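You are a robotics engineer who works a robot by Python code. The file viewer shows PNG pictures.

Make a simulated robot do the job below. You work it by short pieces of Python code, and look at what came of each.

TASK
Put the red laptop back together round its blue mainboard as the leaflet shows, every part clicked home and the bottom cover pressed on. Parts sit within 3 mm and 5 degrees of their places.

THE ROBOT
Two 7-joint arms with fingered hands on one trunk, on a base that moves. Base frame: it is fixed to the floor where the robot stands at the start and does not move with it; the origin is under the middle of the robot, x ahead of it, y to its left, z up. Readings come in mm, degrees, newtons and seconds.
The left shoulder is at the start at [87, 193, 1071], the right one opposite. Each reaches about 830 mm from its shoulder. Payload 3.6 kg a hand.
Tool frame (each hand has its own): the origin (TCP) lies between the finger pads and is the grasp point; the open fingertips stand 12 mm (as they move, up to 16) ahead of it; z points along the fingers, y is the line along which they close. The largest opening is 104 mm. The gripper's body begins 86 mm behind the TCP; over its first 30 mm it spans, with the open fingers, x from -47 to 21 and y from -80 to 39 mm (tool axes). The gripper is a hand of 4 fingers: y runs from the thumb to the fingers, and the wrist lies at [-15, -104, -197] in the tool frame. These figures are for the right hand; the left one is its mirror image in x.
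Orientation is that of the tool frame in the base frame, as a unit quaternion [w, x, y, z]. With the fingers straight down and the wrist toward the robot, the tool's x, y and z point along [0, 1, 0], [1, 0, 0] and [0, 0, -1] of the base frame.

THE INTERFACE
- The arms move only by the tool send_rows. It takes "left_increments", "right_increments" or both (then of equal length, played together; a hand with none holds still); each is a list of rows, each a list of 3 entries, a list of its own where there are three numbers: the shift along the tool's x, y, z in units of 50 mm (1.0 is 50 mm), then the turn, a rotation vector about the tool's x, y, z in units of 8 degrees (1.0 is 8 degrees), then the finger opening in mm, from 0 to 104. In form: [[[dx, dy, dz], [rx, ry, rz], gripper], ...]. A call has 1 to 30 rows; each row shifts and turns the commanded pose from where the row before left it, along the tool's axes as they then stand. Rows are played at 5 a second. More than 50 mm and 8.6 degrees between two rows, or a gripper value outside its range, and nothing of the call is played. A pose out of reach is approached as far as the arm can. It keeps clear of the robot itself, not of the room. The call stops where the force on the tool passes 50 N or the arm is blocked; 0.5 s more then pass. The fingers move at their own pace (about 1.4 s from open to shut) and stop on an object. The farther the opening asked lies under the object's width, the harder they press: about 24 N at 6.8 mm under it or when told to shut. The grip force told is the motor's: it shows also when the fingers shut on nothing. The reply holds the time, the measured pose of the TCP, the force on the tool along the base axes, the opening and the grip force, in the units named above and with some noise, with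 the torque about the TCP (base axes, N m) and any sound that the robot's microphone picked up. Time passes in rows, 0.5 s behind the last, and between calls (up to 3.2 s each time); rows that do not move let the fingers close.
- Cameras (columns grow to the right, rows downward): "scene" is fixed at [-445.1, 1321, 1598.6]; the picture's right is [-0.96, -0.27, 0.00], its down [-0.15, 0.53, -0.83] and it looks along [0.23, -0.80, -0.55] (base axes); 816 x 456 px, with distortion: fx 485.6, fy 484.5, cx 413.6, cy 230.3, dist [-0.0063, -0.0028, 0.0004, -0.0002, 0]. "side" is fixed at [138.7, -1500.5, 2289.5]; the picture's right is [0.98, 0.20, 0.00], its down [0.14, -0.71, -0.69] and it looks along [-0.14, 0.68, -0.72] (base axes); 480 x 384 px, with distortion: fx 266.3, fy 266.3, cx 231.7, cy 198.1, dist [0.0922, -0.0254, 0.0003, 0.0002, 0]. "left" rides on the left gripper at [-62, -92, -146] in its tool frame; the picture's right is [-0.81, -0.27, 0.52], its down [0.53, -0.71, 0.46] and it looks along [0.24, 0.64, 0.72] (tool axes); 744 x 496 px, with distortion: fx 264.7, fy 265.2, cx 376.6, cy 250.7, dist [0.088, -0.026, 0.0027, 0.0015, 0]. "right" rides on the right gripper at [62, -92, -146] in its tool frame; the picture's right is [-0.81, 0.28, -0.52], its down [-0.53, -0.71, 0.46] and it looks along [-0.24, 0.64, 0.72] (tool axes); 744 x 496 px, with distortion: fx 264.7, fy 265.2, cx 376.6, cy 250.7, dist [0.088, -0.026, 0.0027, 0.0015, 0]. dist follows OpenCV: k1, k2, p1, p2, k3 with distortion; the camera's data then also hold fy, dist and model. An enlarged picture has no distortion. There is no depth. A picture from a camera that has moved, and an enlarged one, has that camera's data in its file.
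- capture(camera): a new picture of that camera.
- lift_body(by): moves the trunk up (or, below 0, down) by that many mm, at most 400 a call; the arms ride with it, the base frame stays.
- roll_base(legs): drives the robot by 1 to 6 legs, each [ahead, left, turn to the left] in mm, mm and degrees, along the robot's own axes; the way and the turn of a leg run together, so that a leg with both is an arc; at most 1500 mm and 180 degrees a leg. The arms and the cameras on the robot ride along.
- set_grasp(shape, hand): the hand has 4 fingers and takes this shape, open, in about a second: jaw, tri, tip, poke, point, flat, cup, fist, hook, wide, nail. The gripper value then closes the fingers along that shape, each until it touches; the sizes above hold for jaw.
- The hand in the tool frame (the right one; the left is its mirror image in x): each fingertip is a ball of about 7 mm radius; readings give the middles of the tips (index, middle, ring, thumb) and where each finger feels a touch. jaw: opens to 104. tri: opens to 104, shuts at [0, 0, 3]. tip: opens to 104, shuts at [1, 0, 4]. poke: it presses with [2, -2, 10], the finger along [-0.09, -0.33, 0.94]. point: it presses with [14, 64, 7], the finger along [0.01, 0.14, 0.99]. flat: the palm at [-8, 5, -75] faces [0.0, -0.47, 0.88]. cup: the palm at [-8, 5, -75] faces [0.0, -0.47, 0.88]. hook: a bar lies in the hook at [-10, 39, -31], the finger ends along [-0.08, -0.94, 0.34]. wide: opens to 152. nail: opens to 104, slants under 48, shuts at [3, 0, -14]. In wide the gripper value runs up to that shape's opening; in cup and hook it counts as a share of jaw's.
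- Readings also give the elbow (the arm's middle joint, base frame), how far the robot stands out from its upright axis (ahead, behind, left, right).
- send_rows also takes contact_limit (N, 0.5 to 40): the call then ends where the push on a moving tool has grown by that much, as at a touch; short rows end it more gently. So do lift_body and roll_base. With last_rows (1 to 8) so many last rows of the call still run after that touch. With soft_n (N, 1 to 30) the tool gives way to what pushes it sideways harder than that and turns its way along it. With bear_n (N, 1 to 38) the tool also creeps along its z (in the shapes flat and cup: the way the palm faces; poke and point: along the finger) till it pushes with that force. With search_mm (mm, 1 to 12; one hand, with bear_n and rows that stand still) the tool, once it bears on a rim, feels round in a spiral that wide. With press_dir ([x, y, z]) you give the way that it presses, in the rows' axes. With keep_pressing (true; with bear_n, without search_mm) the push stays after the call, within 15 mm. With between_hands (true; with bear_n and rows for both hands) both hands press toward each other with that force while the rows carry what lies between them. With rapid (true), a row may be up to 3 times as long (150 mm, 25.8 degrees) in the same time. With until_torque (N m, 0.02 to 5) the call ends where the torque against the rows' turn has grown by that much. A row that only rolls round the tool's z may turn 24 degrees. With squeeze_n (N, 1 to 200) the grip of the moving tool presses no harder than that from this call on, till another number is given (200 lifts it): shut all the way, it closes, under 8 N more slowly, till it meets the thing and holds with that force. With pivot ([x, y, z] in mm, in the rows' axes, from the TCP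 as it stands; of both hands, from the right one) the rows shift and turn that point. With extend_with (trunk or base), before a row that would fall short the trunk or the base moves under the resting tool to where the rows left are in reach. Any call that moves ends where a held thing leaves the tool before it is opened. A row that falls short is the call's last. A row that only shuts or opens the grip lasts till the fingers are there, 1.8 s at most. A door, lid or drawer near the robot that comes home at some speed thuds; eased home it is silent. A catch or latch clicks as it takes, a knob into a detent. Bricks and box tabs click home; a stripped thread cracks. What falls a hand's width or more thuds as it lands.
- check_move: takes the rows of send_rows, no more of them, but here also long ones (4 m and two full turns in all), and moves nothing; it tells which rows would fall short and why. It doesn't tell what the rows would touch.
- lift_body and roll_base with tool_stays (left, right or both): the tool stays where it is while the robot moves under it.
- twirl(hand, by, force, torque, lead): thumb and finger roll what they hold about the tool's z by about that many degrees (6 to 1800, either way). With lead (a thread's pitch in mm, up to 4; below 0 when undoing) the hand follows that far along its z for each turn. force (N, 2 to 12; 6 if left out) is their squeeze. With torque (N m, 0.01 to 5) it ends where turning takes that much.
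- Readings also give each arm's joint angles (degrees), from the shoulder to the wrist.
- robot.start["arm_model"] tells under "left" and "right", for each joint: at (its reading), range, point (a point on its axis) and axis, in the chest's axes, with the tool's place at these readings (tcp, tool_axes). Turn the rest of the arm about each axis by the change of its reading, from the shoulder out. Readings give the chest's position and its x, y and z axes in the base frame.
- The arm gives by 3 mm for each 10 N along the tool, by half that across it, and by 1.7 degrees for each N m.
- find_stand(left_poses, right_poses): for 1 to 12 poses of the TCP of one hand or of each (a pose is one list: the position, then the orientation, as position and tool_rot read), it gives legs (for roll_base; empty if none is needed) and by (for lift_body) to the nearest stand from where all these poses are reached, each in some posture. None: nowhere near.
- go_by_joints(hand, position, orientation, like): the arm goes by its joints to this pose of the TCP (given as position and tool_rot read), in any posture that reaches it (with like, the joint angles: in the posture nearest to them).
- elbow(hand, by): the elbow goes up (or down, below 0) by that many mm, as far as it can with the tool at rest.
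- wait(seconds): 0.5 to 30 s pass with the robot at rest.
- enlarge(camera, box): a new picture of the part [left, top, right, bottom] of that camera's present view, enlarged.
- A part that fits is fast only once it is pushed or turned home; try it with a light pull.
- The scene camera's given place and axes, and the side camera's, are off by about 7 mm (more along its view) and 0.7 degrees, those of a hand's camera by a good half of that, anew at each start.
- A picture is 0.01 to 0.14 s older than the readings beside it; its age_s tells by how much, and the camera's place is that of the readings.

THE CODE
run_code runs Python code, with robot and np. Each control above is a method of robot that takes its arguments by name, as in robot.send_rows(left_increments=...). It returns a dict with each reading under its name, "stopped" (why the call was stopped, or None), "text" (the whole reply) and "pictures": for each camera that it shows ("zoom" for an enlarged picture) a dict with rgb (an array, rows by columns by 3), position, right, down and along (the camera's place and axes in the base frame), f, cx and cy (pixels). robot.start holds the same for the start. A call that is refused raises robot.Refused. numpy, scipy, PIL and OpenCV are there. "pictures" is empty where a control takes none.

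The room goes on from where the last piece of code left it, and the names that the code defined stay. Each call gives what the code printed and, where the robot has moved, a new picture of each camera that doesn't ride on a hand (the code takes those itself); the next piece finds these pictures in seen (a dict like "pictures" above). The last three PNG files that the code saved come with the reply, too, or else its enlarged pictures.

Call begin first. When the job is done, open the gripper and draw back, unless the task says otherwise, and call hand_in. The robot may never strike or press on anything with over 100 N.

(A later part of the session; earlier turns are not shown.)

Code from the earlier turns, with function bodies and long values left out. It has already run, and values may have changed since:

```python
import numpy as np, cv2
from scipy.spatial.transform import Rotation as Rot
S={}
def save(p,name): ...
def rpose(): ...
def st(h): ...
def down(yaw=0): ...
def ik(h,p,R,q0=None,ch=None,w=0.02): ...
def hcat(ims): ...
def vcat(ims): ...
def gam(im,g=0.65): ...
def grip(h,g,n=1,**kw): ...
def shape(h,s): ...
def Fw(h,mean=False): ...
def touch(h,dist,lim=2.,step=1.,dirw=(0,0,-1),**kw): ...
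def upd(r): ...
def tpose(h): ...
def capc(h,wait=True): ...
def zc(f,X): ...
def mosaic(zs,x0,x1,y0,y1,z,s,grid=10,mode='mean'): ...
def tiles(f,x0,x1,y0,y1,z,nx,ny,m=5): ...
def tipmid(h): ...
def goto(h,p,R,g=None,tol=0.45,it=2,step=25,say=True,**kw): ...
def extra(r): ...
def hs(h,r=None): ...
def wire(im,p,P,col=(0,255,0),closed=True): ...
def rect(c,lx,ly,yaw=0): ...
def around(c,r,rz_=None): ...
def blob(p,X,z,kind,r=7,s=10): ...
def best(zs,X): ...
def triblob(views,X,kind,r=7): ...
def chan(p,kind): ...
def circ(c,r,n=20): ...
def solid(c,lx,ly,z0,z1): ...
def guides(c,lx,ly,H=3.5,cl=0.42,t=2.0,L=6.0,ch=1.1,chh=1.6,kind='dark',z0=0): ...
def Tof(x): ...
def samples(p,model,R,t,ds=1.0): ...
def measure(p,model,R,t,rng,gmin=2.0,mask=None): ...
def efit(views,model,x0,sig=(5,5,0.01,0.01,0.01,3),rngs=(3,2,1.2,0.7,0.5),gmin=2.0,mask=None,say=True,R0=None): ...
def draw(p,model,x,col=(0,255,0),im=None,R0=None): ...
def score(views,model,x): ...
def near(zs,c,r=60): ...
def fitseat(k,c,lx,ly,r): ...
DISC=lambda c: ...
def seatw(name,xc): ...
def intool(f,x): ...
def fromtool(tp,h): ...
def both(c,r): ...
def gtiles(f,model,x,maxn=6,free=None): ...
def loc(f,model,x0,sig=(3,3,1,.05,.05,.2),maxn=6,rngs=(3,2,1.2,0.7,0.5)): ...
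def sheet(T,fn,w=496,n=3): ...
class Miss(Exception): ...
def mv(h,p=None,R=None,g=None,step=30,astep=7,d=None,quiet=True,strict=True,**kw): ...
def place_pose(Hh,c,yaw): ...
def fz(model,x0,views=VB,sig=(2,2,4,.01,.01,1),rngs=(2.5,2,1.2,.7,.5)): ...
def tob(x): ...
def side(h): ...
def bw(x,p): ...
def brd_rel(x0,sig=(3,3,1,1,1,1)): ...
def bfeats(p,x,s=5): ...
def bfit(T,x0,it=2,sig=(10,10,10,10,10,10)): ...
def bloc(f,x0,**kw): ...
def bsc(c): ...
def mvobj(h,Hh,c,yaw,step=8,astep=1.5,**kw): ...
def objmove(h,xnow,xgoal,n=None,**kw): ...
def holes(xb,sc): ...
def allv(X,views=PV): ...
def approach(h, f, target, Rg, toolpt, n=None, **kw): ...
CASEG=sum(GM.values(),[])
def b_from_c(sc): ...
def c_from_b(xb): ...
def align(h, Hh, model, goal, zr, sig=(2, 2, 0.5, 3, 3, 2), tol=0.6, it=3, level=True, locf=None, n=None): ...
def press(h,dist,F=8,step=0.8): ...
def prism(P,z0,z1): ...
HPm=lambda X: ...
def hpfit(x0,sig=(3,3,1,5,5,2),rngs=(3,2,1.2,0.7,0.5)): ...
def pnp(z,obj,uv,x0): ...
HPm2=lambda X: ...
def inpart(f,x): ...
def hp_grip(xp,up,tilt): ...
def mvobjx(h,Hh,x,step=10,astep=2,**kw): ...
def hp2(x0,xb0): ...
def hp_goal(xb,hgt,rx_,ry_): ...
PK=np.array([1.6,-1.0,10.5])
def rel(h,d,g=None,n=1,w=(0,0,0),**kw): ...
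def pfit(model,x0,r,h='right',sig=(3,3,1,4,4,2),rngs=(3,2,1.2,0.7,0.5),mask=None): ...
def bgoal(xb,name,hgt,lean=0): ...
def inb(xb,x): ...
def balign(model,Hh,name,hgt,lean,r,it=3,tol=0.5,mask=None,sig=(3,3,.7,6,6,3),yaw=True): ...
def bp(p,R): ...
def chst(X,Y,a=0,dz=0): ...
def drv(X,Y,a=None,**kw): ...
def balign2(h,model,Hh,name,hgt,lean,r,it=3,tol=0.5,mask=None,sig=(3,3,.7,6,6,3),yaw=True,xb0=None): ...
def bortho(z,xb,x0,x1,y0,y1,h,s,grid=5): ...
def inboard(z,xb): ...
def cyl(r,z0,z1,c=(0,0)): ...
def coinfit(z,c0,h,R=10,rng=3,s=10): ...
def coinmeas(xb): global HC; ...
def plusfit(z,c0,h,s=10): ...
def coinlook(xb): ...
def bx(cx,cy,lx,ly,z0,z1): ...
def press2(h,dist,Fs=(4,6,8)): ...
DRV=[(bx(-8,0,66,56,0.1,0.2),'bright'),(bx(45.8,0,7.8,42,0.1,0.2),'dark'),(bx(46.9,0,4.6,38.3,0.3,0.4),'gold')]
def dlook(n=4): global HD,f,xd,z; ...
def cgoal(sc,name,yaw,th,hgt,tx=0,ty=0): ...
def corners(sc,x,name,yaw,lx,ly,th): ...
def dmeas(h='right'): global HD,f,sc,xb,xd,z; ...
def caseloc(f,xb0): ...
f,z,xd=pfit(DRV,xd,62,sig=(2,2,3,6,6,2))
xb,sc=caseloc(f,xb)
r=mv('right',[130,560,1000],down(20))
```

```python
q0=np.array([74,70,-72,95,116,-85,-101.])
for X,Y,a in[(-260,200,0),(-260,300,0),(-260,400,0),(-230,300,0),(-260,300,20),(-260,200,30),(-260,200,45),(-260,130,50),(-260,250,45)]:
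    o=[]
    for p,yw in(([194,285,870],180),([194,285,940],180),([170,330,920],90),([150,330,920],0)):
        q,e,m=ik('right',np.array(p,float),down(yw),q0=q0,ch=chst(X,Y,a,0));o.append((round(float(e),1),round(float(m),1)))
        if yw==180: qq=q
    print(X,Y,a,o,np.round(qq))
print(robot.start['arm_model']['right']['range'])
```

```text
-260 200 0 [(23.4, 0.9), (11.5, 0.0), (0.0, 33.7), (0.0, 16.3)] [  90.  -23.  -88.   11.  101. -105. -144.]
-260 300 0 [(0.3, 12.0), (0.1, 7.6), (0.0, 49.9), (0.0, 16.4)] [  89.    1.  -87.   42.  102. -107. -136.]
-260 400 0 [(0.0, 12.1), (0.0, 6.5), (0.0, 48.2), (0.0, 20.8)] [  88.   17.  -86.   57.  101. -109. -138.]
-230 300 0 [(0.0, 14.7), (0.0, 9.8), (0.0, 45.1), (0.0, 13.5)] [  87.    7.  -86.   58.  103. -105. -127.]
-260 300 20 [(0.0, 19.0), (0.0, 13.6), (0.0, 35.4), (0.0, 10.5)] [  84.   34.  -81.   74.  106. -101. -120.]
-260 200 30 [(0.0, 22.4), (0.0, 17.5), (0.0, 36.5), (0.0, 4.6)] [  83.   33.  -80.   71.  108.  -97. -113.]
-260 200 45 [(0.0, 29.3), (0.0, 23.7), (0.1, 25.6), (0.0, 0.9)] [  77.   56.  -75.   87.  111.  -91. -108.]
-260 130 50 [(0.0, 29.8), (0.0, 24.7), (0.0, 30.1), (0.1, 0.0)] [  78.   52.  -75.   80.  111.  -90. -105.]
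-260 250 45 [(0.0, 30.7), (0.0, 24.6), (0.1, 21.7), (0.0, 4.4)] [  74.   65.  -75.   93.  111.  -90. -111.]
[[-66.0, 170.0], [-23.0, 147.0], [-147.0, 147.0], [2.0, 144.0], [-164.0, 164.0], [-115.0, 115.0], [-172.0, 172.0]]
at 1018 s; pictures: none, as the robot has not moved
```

```python
shape('right','tri')
r=mv('right',[130,640,1000],down(90),g=70);st('right')
drv(-262,300,20);st('right')
VV=[]
for p,a in(([215,200,1000],120),([200,280,960],180)):
    r=mv('right',p,down(a),g=70);st('right')
    f=capc('right');T=tiles(f,155,235,190,380,868,1,2);VV.append((f,T))
save(hcat([gam(f['rgb']) for f,T in VV]),'a.png')
save(vcat([mosaic(T,150,240,185,385,868.5,6,10,'first') for f,T in VV]),'b.png')
print([f['position'] for f,T in VV])
```

```text
right p [ 130.35  639.35 1000.43] yaw 90.4 z [-0.  0. -1.] open 69.5 gf 0.1 F [-0.34  0.62  0.5 ] M [-0.01  0.01  0.01] J [66.7, 36.1, -53.0, 102.1, 84.7, -76.8, -37.7] stop None
base [-263.33  298.38   19.95] None 
right p [ 156.39  396.85 1000.56] yaw 109.8 z [-0.  0. -1.] open 69.5 gf 0.0 F [-0.08 -0.56  0.4 ] M [0.02 0.   0.  ] J [66.6, 36.2, -53.0, 102.3, 84.6, -76.7, -37.4] stop None
right p [ 214.58  200.02 1000.46] yaw 119.8 z [ 0.  0. -1.] open 69.5 gf 0.1 F [-0.1  0.3  0.8] M [-0.02 -0.01  0.02] J [59.9, 57.6, -41.9, 93.0, 103.8, -88.5, -73.8] stop None
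right p [200.53 280.18 960.66] yaw -179.8 z [-0.  0. -1.] open 69.5 gf 0.1 F [0.28 0.46 0.1 ] M [-0.    0.04  0.01] J [82.4, 34.1, -74.4, 72.8, 103.4, -107.0, -119.8] stop None
[array([ 203.53,   93.74, 1139.25]), array([ 288.29,  216.99, 1098.82])]
at 1032 s; pictures: scene, side, a.png, b.png
```

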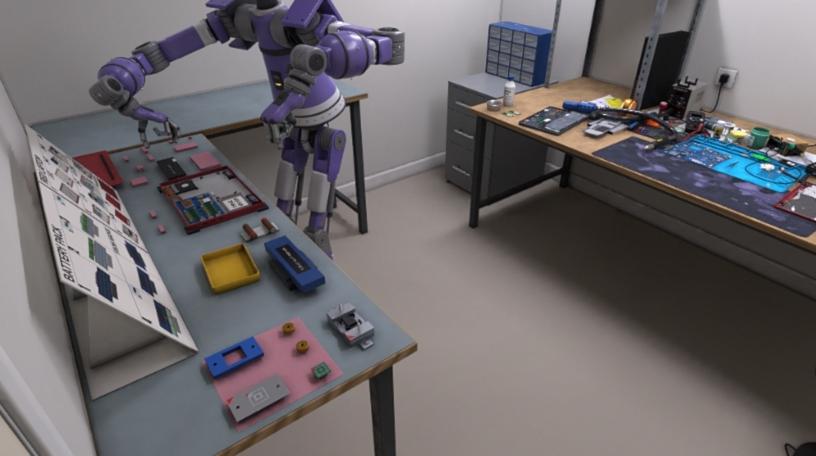

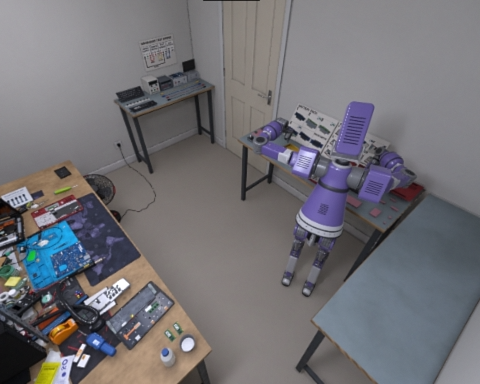

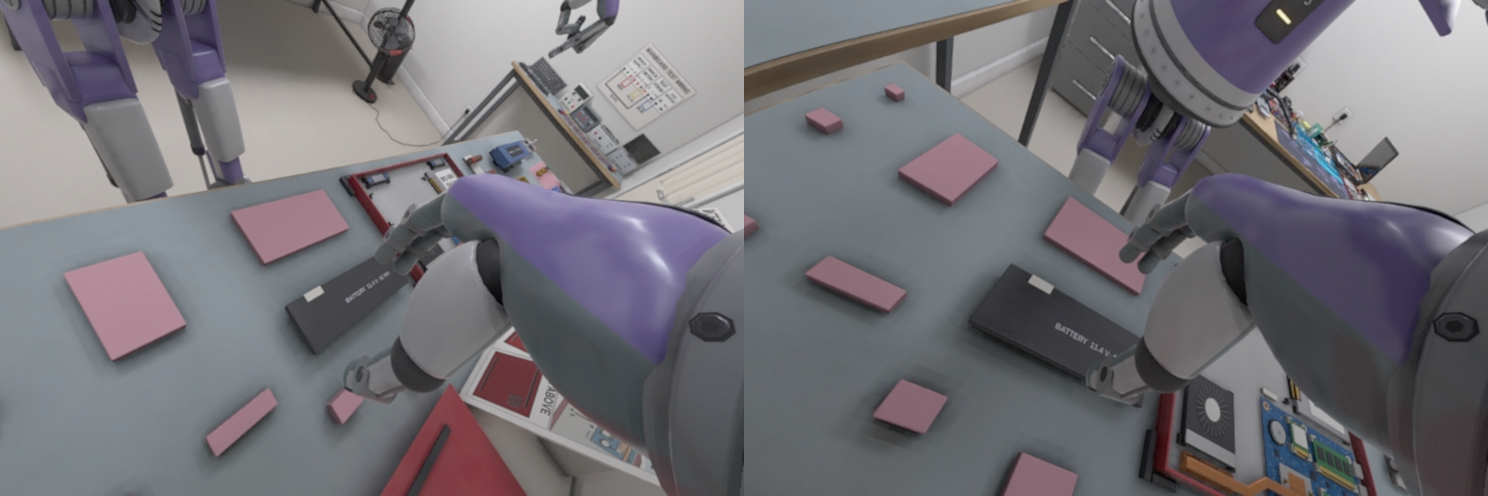

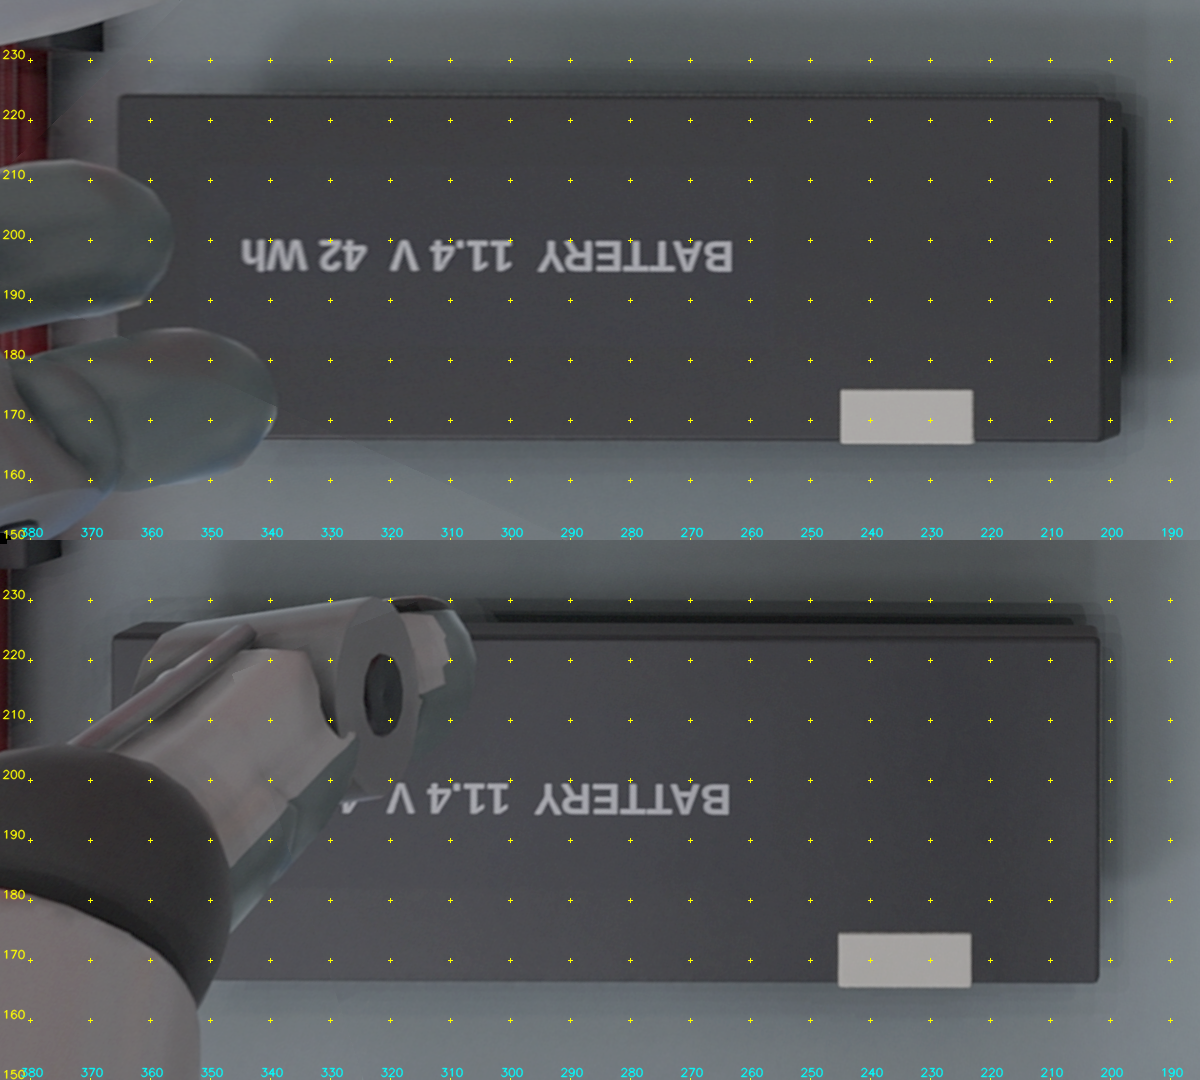

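```python
def bev(lx,ly,z0,z1,b=0.6): return np.vstack([bx(0,0,lx,ly,z0+b,z1-b),bx(0,0,lx-2*b,ly-2*b,z0,z1)])
BAT=[(bev(58,165,-8,0),'dark'),(bx(24.6,49.8,9,22,0.1,0.3),'bright')]
xt=np.array([195.2,283.7,868.7,0,0,179.9])
for f,T in VV: print(efit(T,BAT,xt,sig=(2,2,2,.01,.01,2)))
xt=efit(T,BAT,xt,sig=(2,2,2,.01,.01,2))
def bfitp(x0,sig=(2,2,2,4,4,2),h='right'):
    f=capc(h);T=[zc(f,[bw(x0,[a*33,c+b*48,0]) for a in(-1,1) for b in(-1,1)]) for c in(45,-45)]
    x=efit(T,BAT,x0,sig=sig);return f,T,x
r=approach('right',f,xt[:3]+[0,0,12],down(xt[5]),[0,-0.7,3.5],contact_limit=2);hs('right',r)
f,T,xt=bfitp(xt,(2,2,1.5,.01,.01,2));print(intool(f,xt)[0],S['right_fingertips'])
save(hcat([draw(z,BAT,xt) for z in T]),'a.png')
```

```text
efit [195.34 283.72 868.31  -0.    -0.   179.86] n 236 med 0.05
[195.34 283.72 868.31  -0.    -0.   179.86]
efit [194.71 284.16 867.94  -0.     0.   179.75] n 185 med 0.07
[194.71 284.16 867.94  -0.     0.   179.75]
efit [194.71 284.16 867.94  -0.     0.   179.75] n 185 med 0.07
right [193.77 284.17 882.76] yaw -180.0 open 69.5 gf 0.1 F [ 0.18 -0.74  0.5 ] idx [ 8.9 42.5  3.5] th [ -0.6 -43.2   2.8] |  
efit [195.1  284.06 868.77  -0.    -0.   180.  ] n 168 med 0.08
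[ 0.01 -1.37 14.23] [[8.9, 42.5, 3.5], [-9.3, 42.7, 3.9], [-24.7, -7.6, -54.6], [-0.6, -43.2, 2.8]]
at 1036 s; pictures: scene, side, a.png
```

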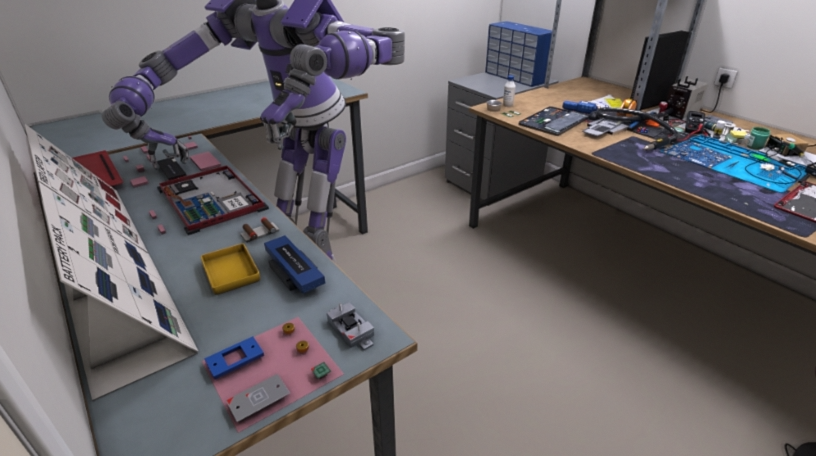

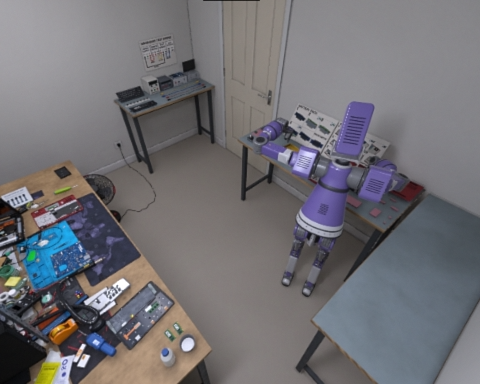

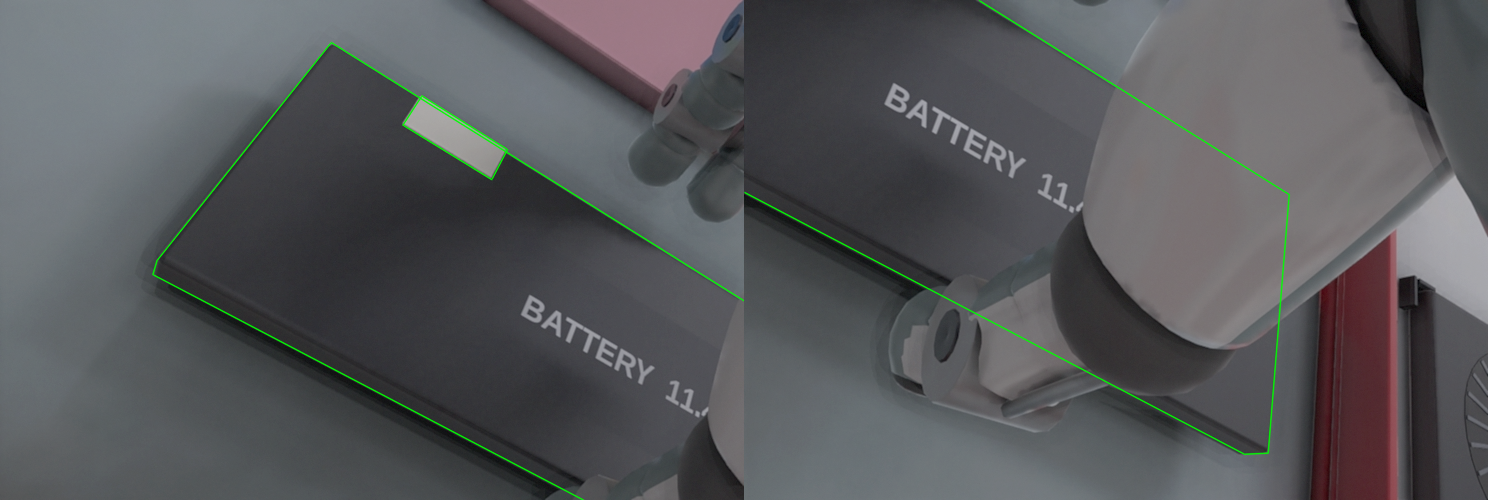

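```python
r=rel('right',[0.7,0,-14],n=5,contact_limit=2);hs('right',r)
r=grip('right',0,n=4,squeeze_n=14);hs('right',r);print(S['right_fingertips'])
f,T,xt=bfitp(xt,(2,2,1,1,1,2));HT=intool(f,xt);print(HT[0])
r=rel('right',[0,0,10],n=4)
def tlook(n=4):
    global HT,f,T,xt
    r=grip('right',0,n=n);hs('right',r)
    f,T,xt=bfitp(fromtool(tpose('right'),HT),(2,2,2,4,4,2));HT=intool(f,xt);print(HT[0],np.degrees(Rot.from_matrix(HT[1]@down(0)).as_rotvec()),S['right_fingertips'])
tlook();tlook(10)
save(hcat([draw(z,BAT,xt) for z in T]),'a.png')
```

```text
right [193.68 284.19 868.57] yaw 180.0 open 69.5 gf 0.1 F [-0.94 -0.59  0.1 ] idx [ 8.9 42.5  3.5] th [ -0.6 -43.2   2.8] |  
right [193.69 284.23 868.76] yaw -180.0 open 51.8 gf 14.0 F [-0.05 -0.03 -0.14] idx [ 8.2 33.5  4.6] th [ -0.1 -35.    2.9] |  left_mean force: [-0.09, 0.12, -0.06] | right_mean force: [-0.01, -0.06, -0.14] | right_touch: [[7.6, 28.8, 3.6], [-7.8, 28.0, 4.7], -, [-0.3, -29.9, 3.4]]
[[8.2, 33.5, 4.6], [-8.4, 33.2, 4.6], [-25.1, -7.1, -62.9], [-0.1, -35.0, 2.9]]
efit [194.56 284.23 868.61  -0.51  -0.04 179.97] n 157 med 0.06
[-0.31 -0.64  0.3 ]
right [193.58 283.11 878.2 ] yaw 180.0 open 51.6 gf 14.3 F [-0.1   0.14 -1.97] idx [ 8.2 33.5  4.6] th [ -0.1 -35.    2.9] |  left_mean force: [0.16, 0.01, 0.03] | right_mean force: [-0.17, 0.0, -1.97] | right_touch: [[8.0, 28.5, 3.8], [-8.0, 28.4, 3.6], -, [-0.3, -30.1, 2.2]]
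efit [195.35 283.44 879.15  -0.7    0.45 179.9 ] n 164 med 0.06
[-0.46 -1.82 -0.71] [0.35 0.02 0.14] [[8.2, 33.5, 4.6], [-8.4, 33.2, 4.6], [-25.2, -3.8, -65.5], [-0.1, -35.0, 2.9]]
right [193.39 282.84 877.89] yaw -180.0 open 51.6 gf 14.5 F [-0.1   0.03 -1.95] idx [ 8.2 33.5  4.6] th [ -0.1 -35.    2.9] |  left_mean force: [0.04, -0.29, 0.0] | right_mean force: [-0.08, -0.06, -1.95] | right_touch: [[7.7, 28.1, 4.4], [-8.5, 27.6, 4.2], -, [-0.1, -29.9, 2.7]]
efit [195.17 283.18 879.01  -0.8   -0.11 179.54] n 164 med 0.06
[-0.22 -1.62 -0.57] [ 0.41 -0.33  0.5 ] [[9.1, 31.9, 3.3], [-9.4, 32.6, 4.3], [-25.2, -3.8, -65.5], [1.6, -35.1, 3.0]]
at 1044 s; pictures: scene, side, a.png
```

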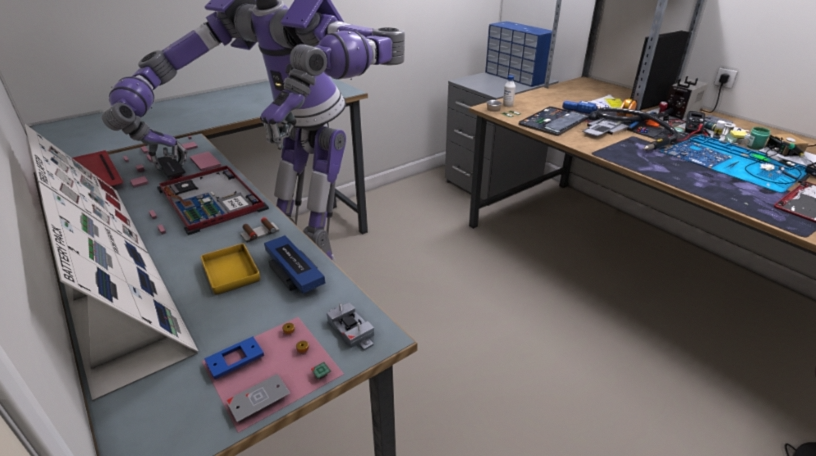

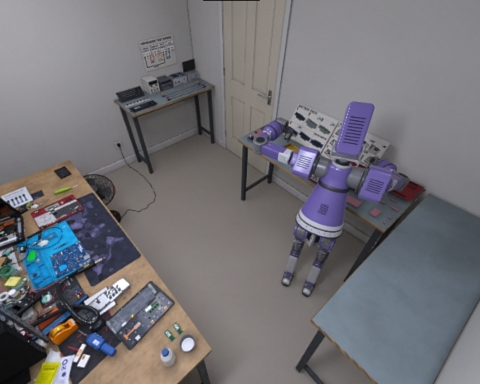

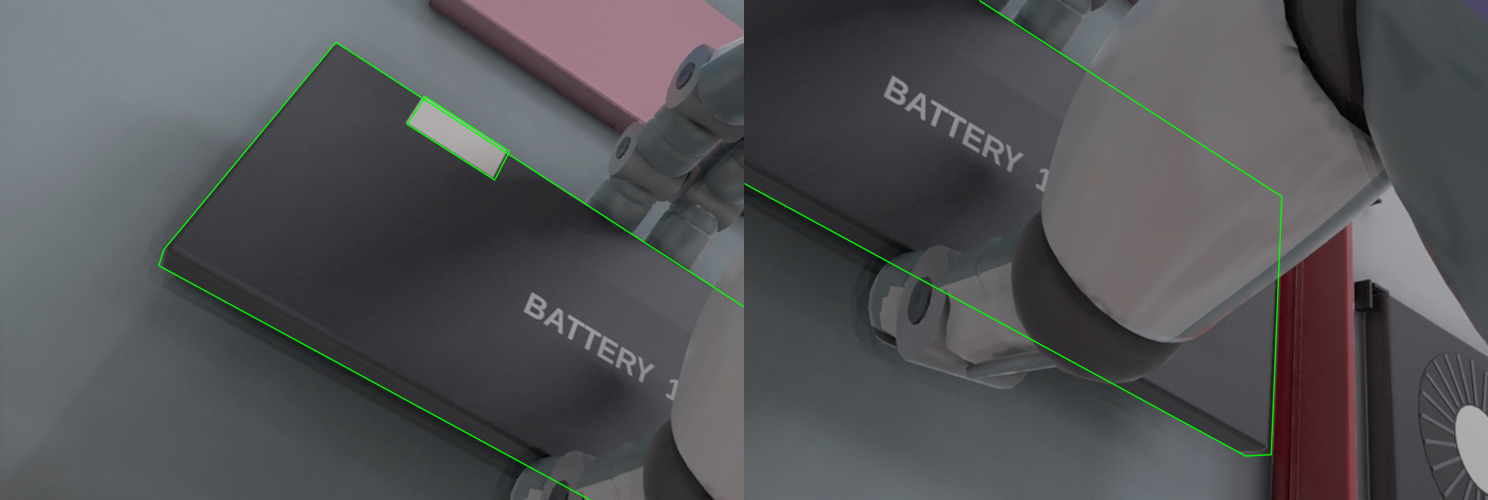

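```python
r=rel('right',[0,0,32],n=6)
r=mv('right',[185,290,910],down(100),step=12,astep=4);hs('right',r)
r=mv('right',[130,360,910],down(20),step=12,astep=4);hs('right',r);st('right')
tlook(2)
rp=rpose();r=upd(robot.roll_base(legs=[[0,0,float(-rp[2])]]));print(rpose(),r['stopped']);hs('right',r)
```

```text
right [184.34 290.51 912.3 ] yaw 99.7 open 50.5 gf 13.8 F [ 0.18  0.26 -2.  ] idx [ 9.1 31.9  3.3] th [ -1.  -35.1   2.1] |  right_touch: [[8.9, 27.9, 4.0], [-8.7, 29.0, 4.1], -, [0.2, -29.9, 2.6]]
right [129.26 360.05 909.8 ] yaw 20.0 open 50.6 gf 13.9 F [-0.62  0.66 -1.9 ] idx [ 9.1 31.9  3.3] th [  0.9 -34.6   3.2] |  right_touch: [[8.9, 29.2, 3.7], [-9.0, 27.9, 3.6], -, [0.8, -30.2, 3.4]]
right p [129.26 360.05 909.8 ] yaw 20.0 z [ 0.  0. -1.] open 50.6 gf 13.9 F [-0.62  0.66 -1.9 ] M [-0.04  0.02  0.01] J [46.9, 36.4, -63.7, 125.9, 10.5, -90.3, 68.7] stop None
right [129.75 359.31 909.35] yaw 20.1 open 50.6 gf 13.9 F [-0.28 -0.05 -1.81] idx [ 9.1 31.9  3.3] th [  0.9 -34.6   3.2] |  left_mean force: [-0.02, -0.24, 0.18] | right_mean force: [-0.13, -0.25, -1.81] | right_touch: [[9.6, 29.0, 3.7], [-8.8, 28.2, 3.6], -, [1.1, -30.1, 2.4]]
efit [128.16 359.11 909.05  -0.75  -0.01  19.73] n 194 med 0.02
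[ 0.01 -1.27  0.57] [ 0.27 -0.74  0.42] [[9.1, 31.9, 3.3], [-9.4, 32.6, 4.3], [-25.2, -3.8, -65.5], [0.9, -34.6, 3.2]]
[-263.68  296.86    0.05] None
right [127.9  223.01 908.94] yaw 0.3 open 50.4 gf 13.3 F [-0.38 -0.16 -2.5 ] idx [ 7.9 33.1  4.1] th [  0.1 -35.3   3. ] |  right_touch: [[9.0, 28.0, 4.1], [-8.7, 28.4, 4.3], -, [-0.7, -30.3, 3.0]]
at 1058 s; pictures: scene, side, 2360_zoom.png, 2361_zoom.png
```

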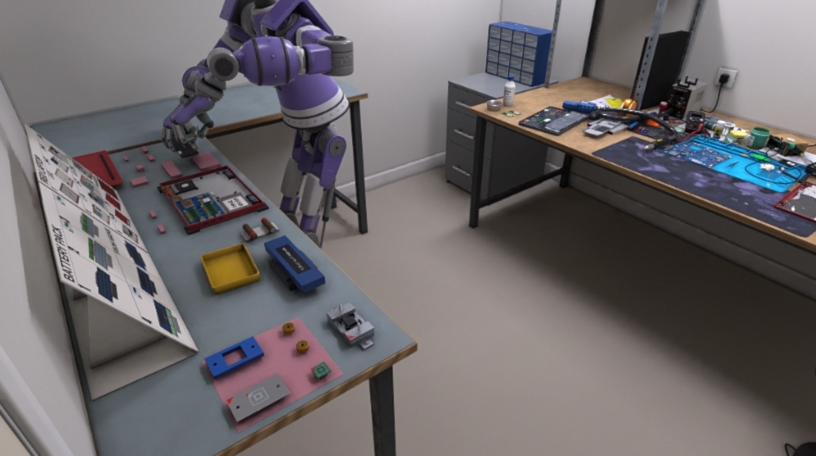

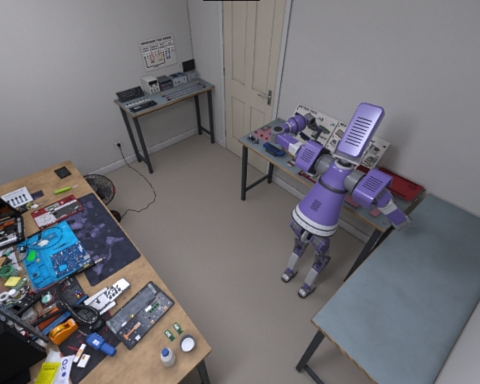

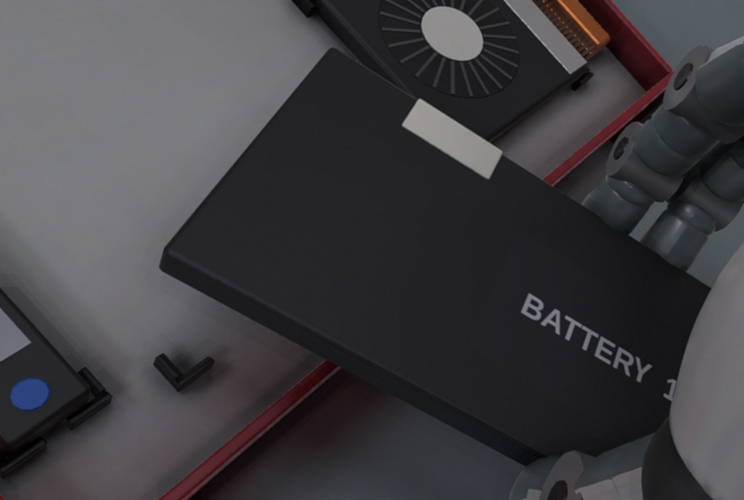

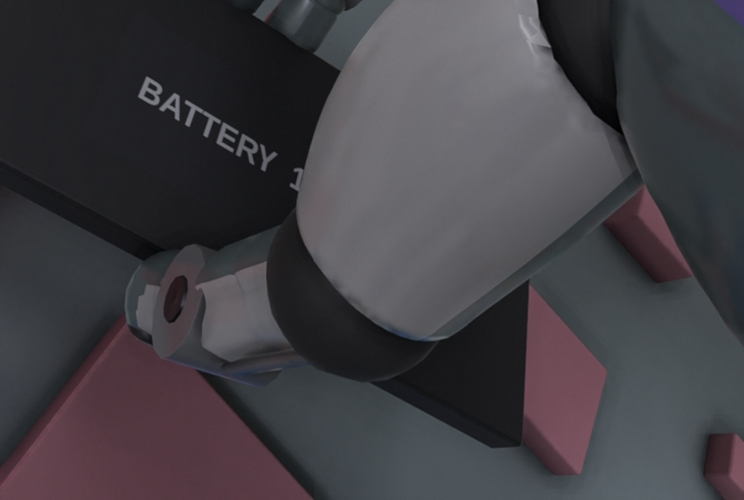

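```python
drv(-288,571);hs('right')
def tmeas(h='right',both=False):
    global HT,f,T,xt,xb,sc
    f,T,xt=bfitp(fromtool(tpose(h),HT),(2,2,1.5,4,4,2));HT=intool(f,xt);xb,sc=caseloc(f,xb)
    s2=loc(f,CASEG,sc)[0];print('   guides-board',s2-sc);
    if np.abs(s2-sc)[:3].max()<1: sc=(sc+s2)/2
    C=corners(sc,xt,'bat',0,58,165,8);print(C,Fw(h));return C
tmeas()
r=objmove('right',xt,cgoal(sc,'bat',0,8,19),n=8,contact_limit=3);hs('right',r)
tmeas()
r=objmove('right',xt,cgoal(sc,'bat',0,8,9),n=5,contact_limit=2);hs('right',r)
tmeas()
save(hcat([draw(z,BAT,xt) for z in T]),'a.png')
```

```text
base [-291.15  572.7     0.15] None right_touch: [[7.6, 27.5, 4.1], [-8.9, 28.4, 4.3], -, [-0.6, -29.9, 2.3]]
right [103.77 495.86 909.12] yaw 0.4 open 50.4 gf 13.7 F [-0.66  0.38 -1.9 ] idx [ 7.9 33.1  4.1] th [  0.1 -35.3   3. ] | 
efit [101.35 495.36 909.08  -1.3    0.34   0.28] n 195 med 0.03
bfit [196.39 616.36 862.66   0.01   0.09   0.04] 566 med 0.034
efit [146.21 553.74 859.41   0.05   0.1    0.01] n 351 med 0.07
   guides-board [ 0.02 -0.36 -0.27  0.05  0.01  0.01]
[[ 1.    1.   -2.62 -1.51 39.45]
 [ 1.   -1.   -1.82 -1.46 43.3 ]
 [-1.   -1.   -1.82 -1.74 43.55]
 [-1.    1.   -2.62 -1.78 39.71]] [-0.18 -0.26 -2.1 ]
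right [104.14 496.93 886.82] yaw -0.0 open 50.7 gf 14.0 F [ 0.22  0.04 -2.3 ] idx [ 9.8 33.4  4.3] th [  0.1 -35.3   3. ] |  right_touch: [[9.3, 28.4, 3.7], [-8.9, 27.8, 4.5], -, [-0.3, -29.6, 2.6]]
efit [103.29 497.3  886.68   2.03  -0.12  -0.2 ] n 191 med 0.02
bfit [196.18 616.67 862.58   0.07   0.01   0.1 ] 551 med 0.033
efit [146.04 554.01 859.17   0.08   0.02   0.05] n 316 med 0.06
   guides-board [-0.01 -0.36 -0.29  0.02  0.01 -0.  ]
[[ 1.    1.    0.31  0.38 22.3 ]
 [ 1.   -1.   -0.4   0.47 16.68]
 [-1.   -1.   -0.4   0.73 16.55]
 [-1.    1.    0.31  0.63 22.17]] [ 0.2 -0.1 -2.1]
right [105.19 498.07 876.88] yaw 0.4 open 50.7 gf 14.3 F [-0.02 -0.64 -1.4 ] idx [ 9.8 33.4  4.3] th [  0.1 -35.3   3. ] |  right_touch: [[8.9, 27.9, 3.1], [-9.2, 27.7, 4.3], -, [0.2, -29.9, 2.4]]
efit [104.3  497.12 876.56   0.27   0.19   0.19] n 180 med 0.03
bfit [197.1  615.8  862.64   0.04   0.05   0.04] 580 med 0.041
efit [146.82 553.18 859.31   0.06   0.06  -0.01] n 296 med 0.06
   guides-board [-0.08 -0.37 -0.28  0.02  0.01 -0.  ]
[[ 1.    1.   -0.12  0.99  9.36]
 [ 1.   -1.    0.47  0.99  8.74]
 [-1.   -1.    0.47  0.79  8.87]
 [-1.    1.   -0.12  0.79  9.5 ]] [ 0.72  0.04 -1.6 ]
at 1066 s; pictures: scene, side, a.png
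```

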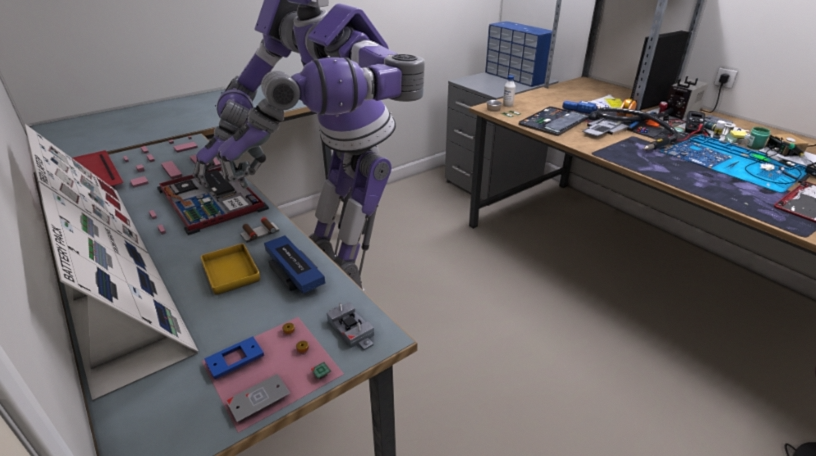

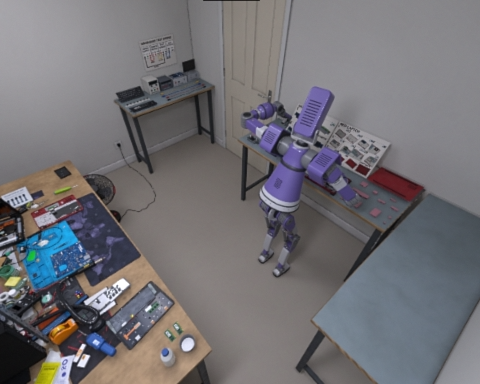

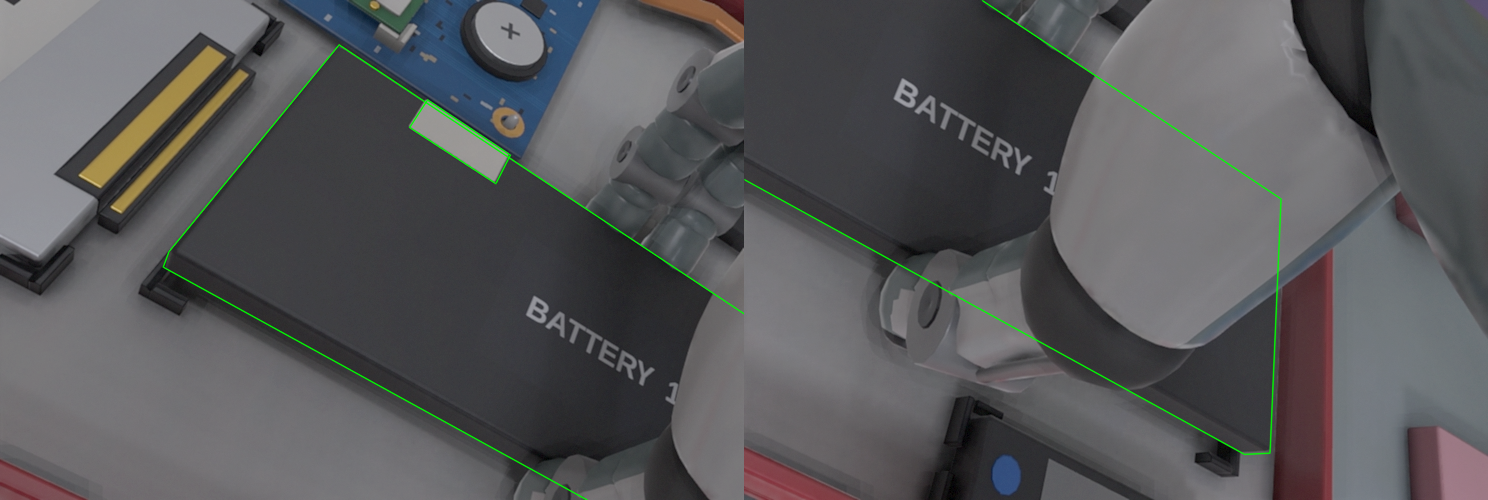

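```python
r=objmove('right',xt,cgoal(sc,'bat',0,8,6.2),n=4,contact_limit=2);hs('right',r)
C=tmeas()
if np.abs(C[:,2:4]).max()>0.8:
    r=objmove('right',xt,cgoal(sc,'bat',0,8,6.0),n=3,contact_limit=2);hs('right',r);C=tmeas()
r=touch('right',6,2.5,0.5)
C=tmeas()
save(hcat([draw(z,BAT,xt) for z in T]),'a.png')
```

```text
right [104.52 496.08 874.23] yaw 0.4 open 50.7 gf 13.9 F [-0.48  0.14 -1.5 ] idx [ 9.8 33.4  4.3] th [  0.1 -35.3   3. ] |  right_touch: [[9.4, 27.4, 4.1], [-8.9, 27.6, 4.4], -, [0.2, -30.0, 2.9]]
efit [103.6  495.68 874.06   0.14   0.18   0.18] n 173 med 0.03
bfit [196.59 615.78 862.72  -0.02   0.04   0.02] 556 med 0.041
efit [146.34 553.16 859.44   0.01   0.04  -0.01] n 301 med 0.06
   guides-board [-0.02 -0.39 -0.28  0.03  0.    0.01]
[[ 1.    1.   -0.3  -0.46  6.58]
 [ 1.   -1.    0.27 -0.46  6.15]
 [-1.   -1.    0.27 -0.66  6.3 ]
 [-1.    1.   -0.3  -0.66  6.73]] [ 0.26  0.32 -2.  ]
touch [104.93 496.69 871.93] F [-0.64  0.02 -2.  ] M [-0.03  0.02  0.03] open 50.4 | stopped in row 9 (right hand): the force on the tool changed by as much as was asked; the commanded pose now lies on the row's line, as far along as the tool got | right_touch: [[9.0, 28.1, 4.5], [-8.8, 28.5, 4.1], -, [-0.3, -30.1, 3.7]]
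efit [104.28 496.66 871.98  -0.85   0.08   0.23] n 181 med 0.03
bfit [197.04 616.63 863.38   0.02   0.02   0.07] 560 med 0.043
efit [146.88 553.99 859.97   0.05   0.03   0.02] n 295 med 0.06
   guides-board [ 0.01 -0.36 -0.35  0.03  0.01  0.  ]
[[ 1.    1.   -0.18 -0.42  2.54]
 [ 1.   -1.    0.43 -0.4   5.1 ]
 [-1.   -1.    0.43 -0.61  5.16]
 [-1.    1.   -0.18 -0.63  2.6 ]] [ 0.32 -0.26 -0.2 ]
at 1070 s; pictures: scene, side, a.png
```

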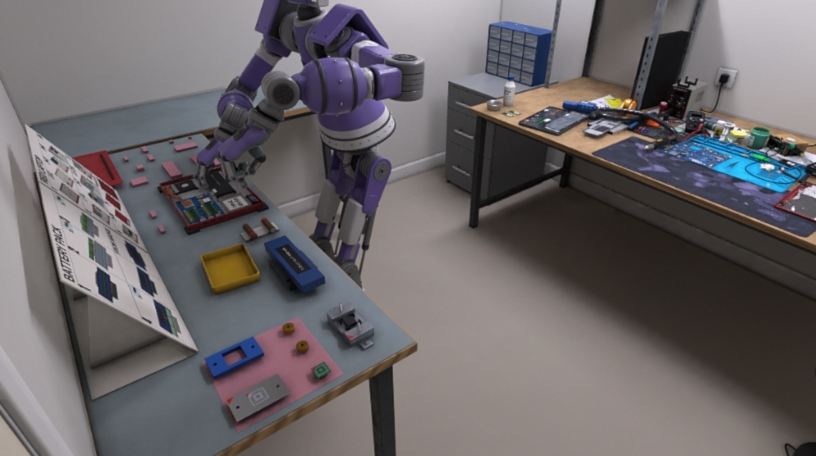

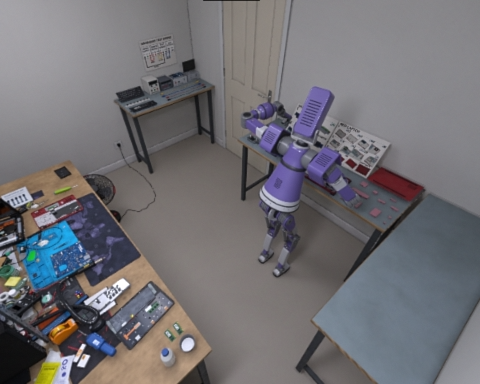

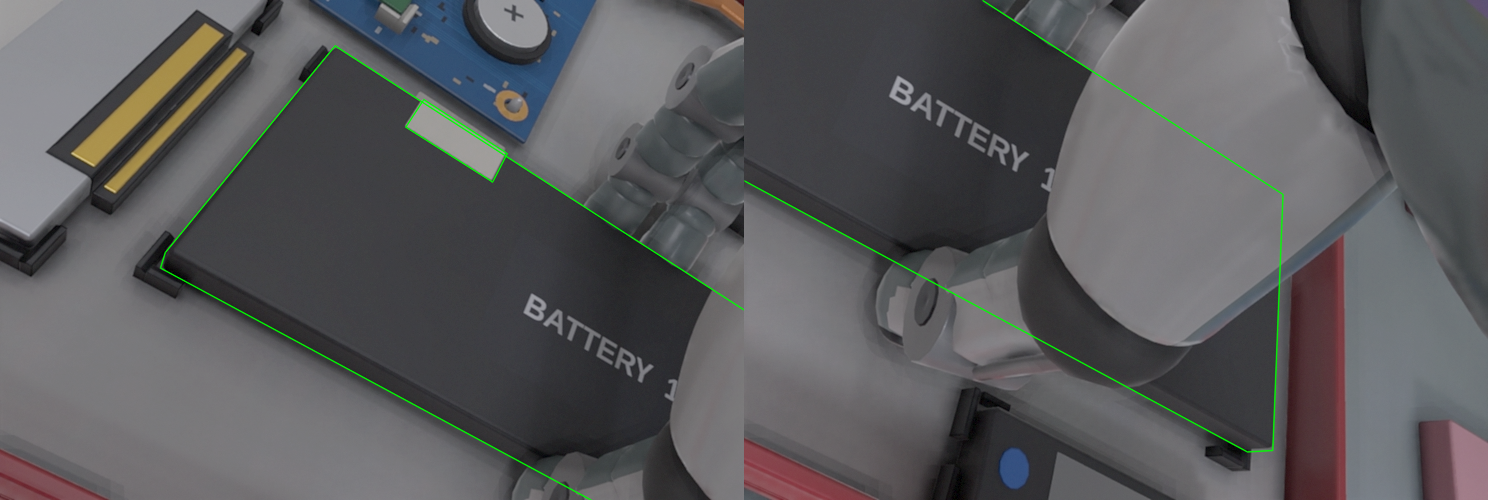

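```python
r=rel('right',[-0.1,0.6,0],n=2);hs('right',r)
C=tmeas()
```

```text
right [105.29 496.85 872.08] yaw 0.4 open 50.4 gf 14.0 F [ 0.76 -0.17 -1.5 ] idx [ 9.8 33.4  4.3] th [  0.1 -35.3   3. ] |  right_touch: [[9.7, 28.5, 4.2], [-8.5, 27.6, 5.4], -, [-0.5, -30.0, 2.7]]
efit [104.3  496.68 871.84  -0.86   0.09   0.22] n 177 med 0.03
bfit [197.12 616.68 863.25   0.03   0.03   0.08] 547 med 0.042
efit [146.91 554.02 859.87   0.06   0.04   0.02] n 298 med 0.06
   guides-board [-0.05 -0.38 -0.33  0.03  0.01 -0.01]
[[ 1.    1.   -0.21 -0.44  2.5 ]
 [ 1.   -1.    0.36 -0.42  5.09]
 [-1.   -1.    0.36 -0.61  5.15]
 [-1.    1.   -0.21 -0.64  2.57]] [-0.11  0.8  -0.3 ]
at 1071 s; pictures: scene, side, 2459_zoom.png, 2460_zoom.png, 2461_zoom.png
```

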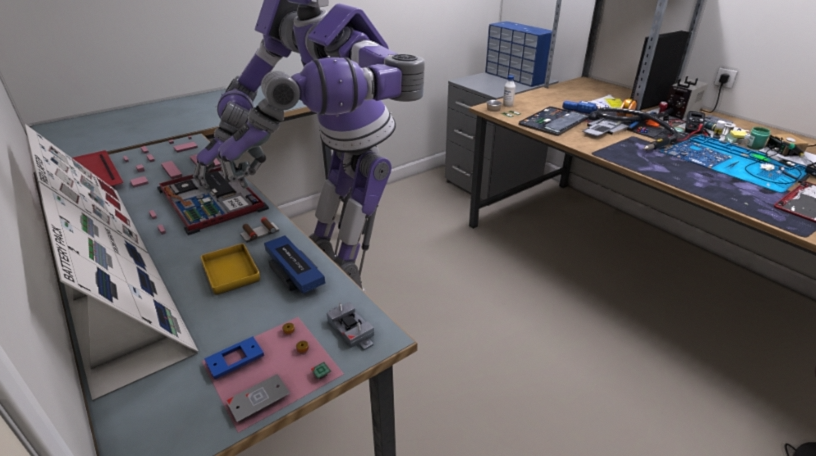

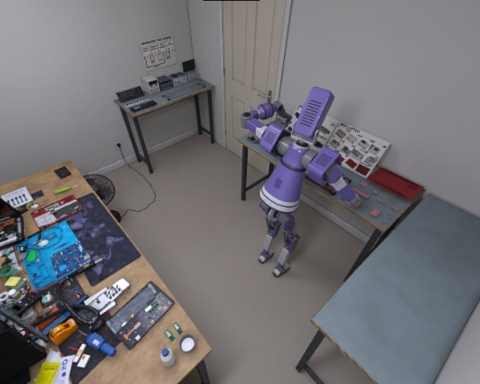

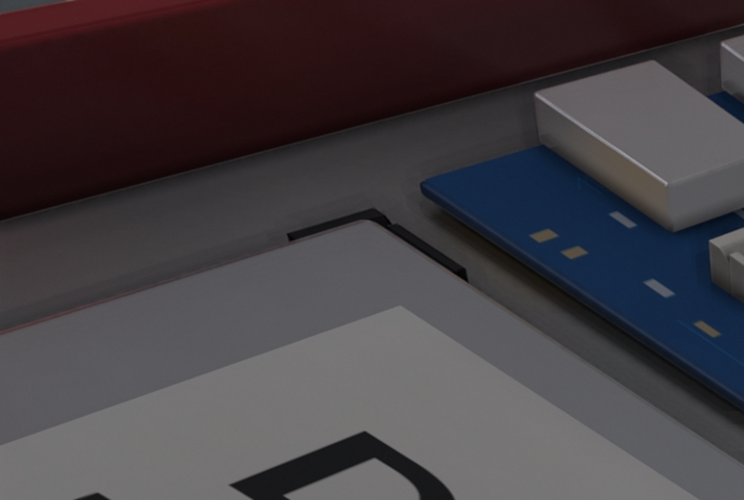

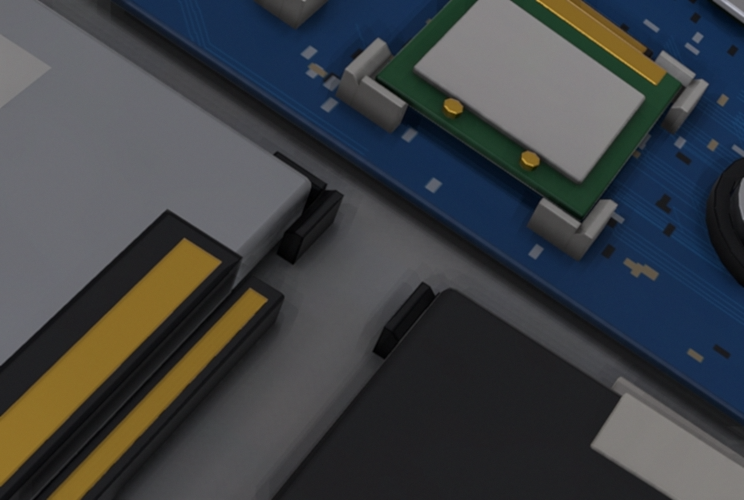

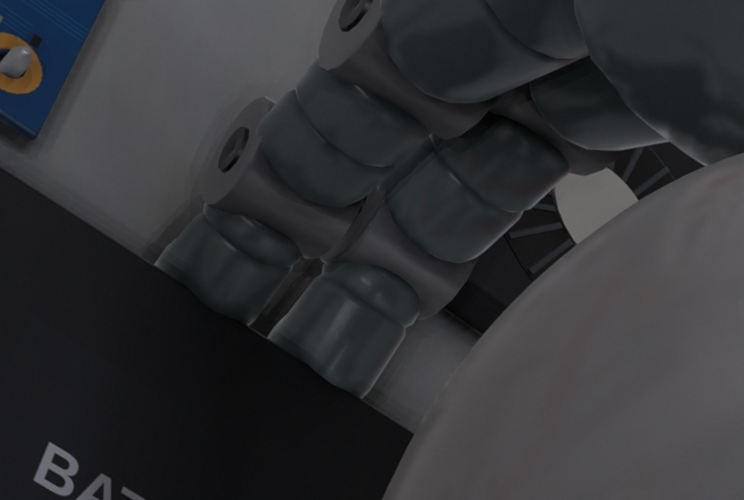

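```python
r=rel('right',[0,0.4,0.3],n=1)
r=grip('right',64,n=4);hs('right',r)
r=rel('right',[0,0,50],n=8,contact_limit=4);hs('right',r)
shape('right','poke')
f,T,xt=bfitp(cgoal(sc,'bat',0,8,1),(2,2,2,3,3,2));xb,sc=caseloc(f,xb);print(corners(sc,xt,'bat',0,58,165,8))
save(hcat([draw(z,BAT,xt) for z in T]),'a.png')
```

```text
right [104.9  496.61 871.97] yaw 0.4 open 63.5 gf 0.1 F [-0.17  0.09 -0.14] idx [ 8.8 38.6  3.8] th [ -0.2 -40.4   2.6] |  left_mean force: [0.05, -0.06, -0.13] | right_mean force: [-0.18, -0.08, -0.14]
right [104.81 496.8  921.7 ] yaw 0.5 open 63.5 gf 0.0 F [-0.18 -0.26 -0.3 ] idx [ 8.8 38.6  3.8] th [ -0.2 -40.4   2.6] |  
efit [103.72 496.4  868.63   0.3    0.36   0.2 ] n 184 med 0.02
bfit [196.86 616.27 862.47   0.04   0.05   0.07] 557 med 0.033
[[ 1.    1.   -0.57 -0.35  1.43]
 [ 1.   -1.   -0.03 -0.35  0.69]
 [-1.   -1.   -0.03 -0.54  1.  ]
 [-1.    1.   -0.57 -0.54  1.74]]
at 1077 s; pictures: scene, side, a.png
```

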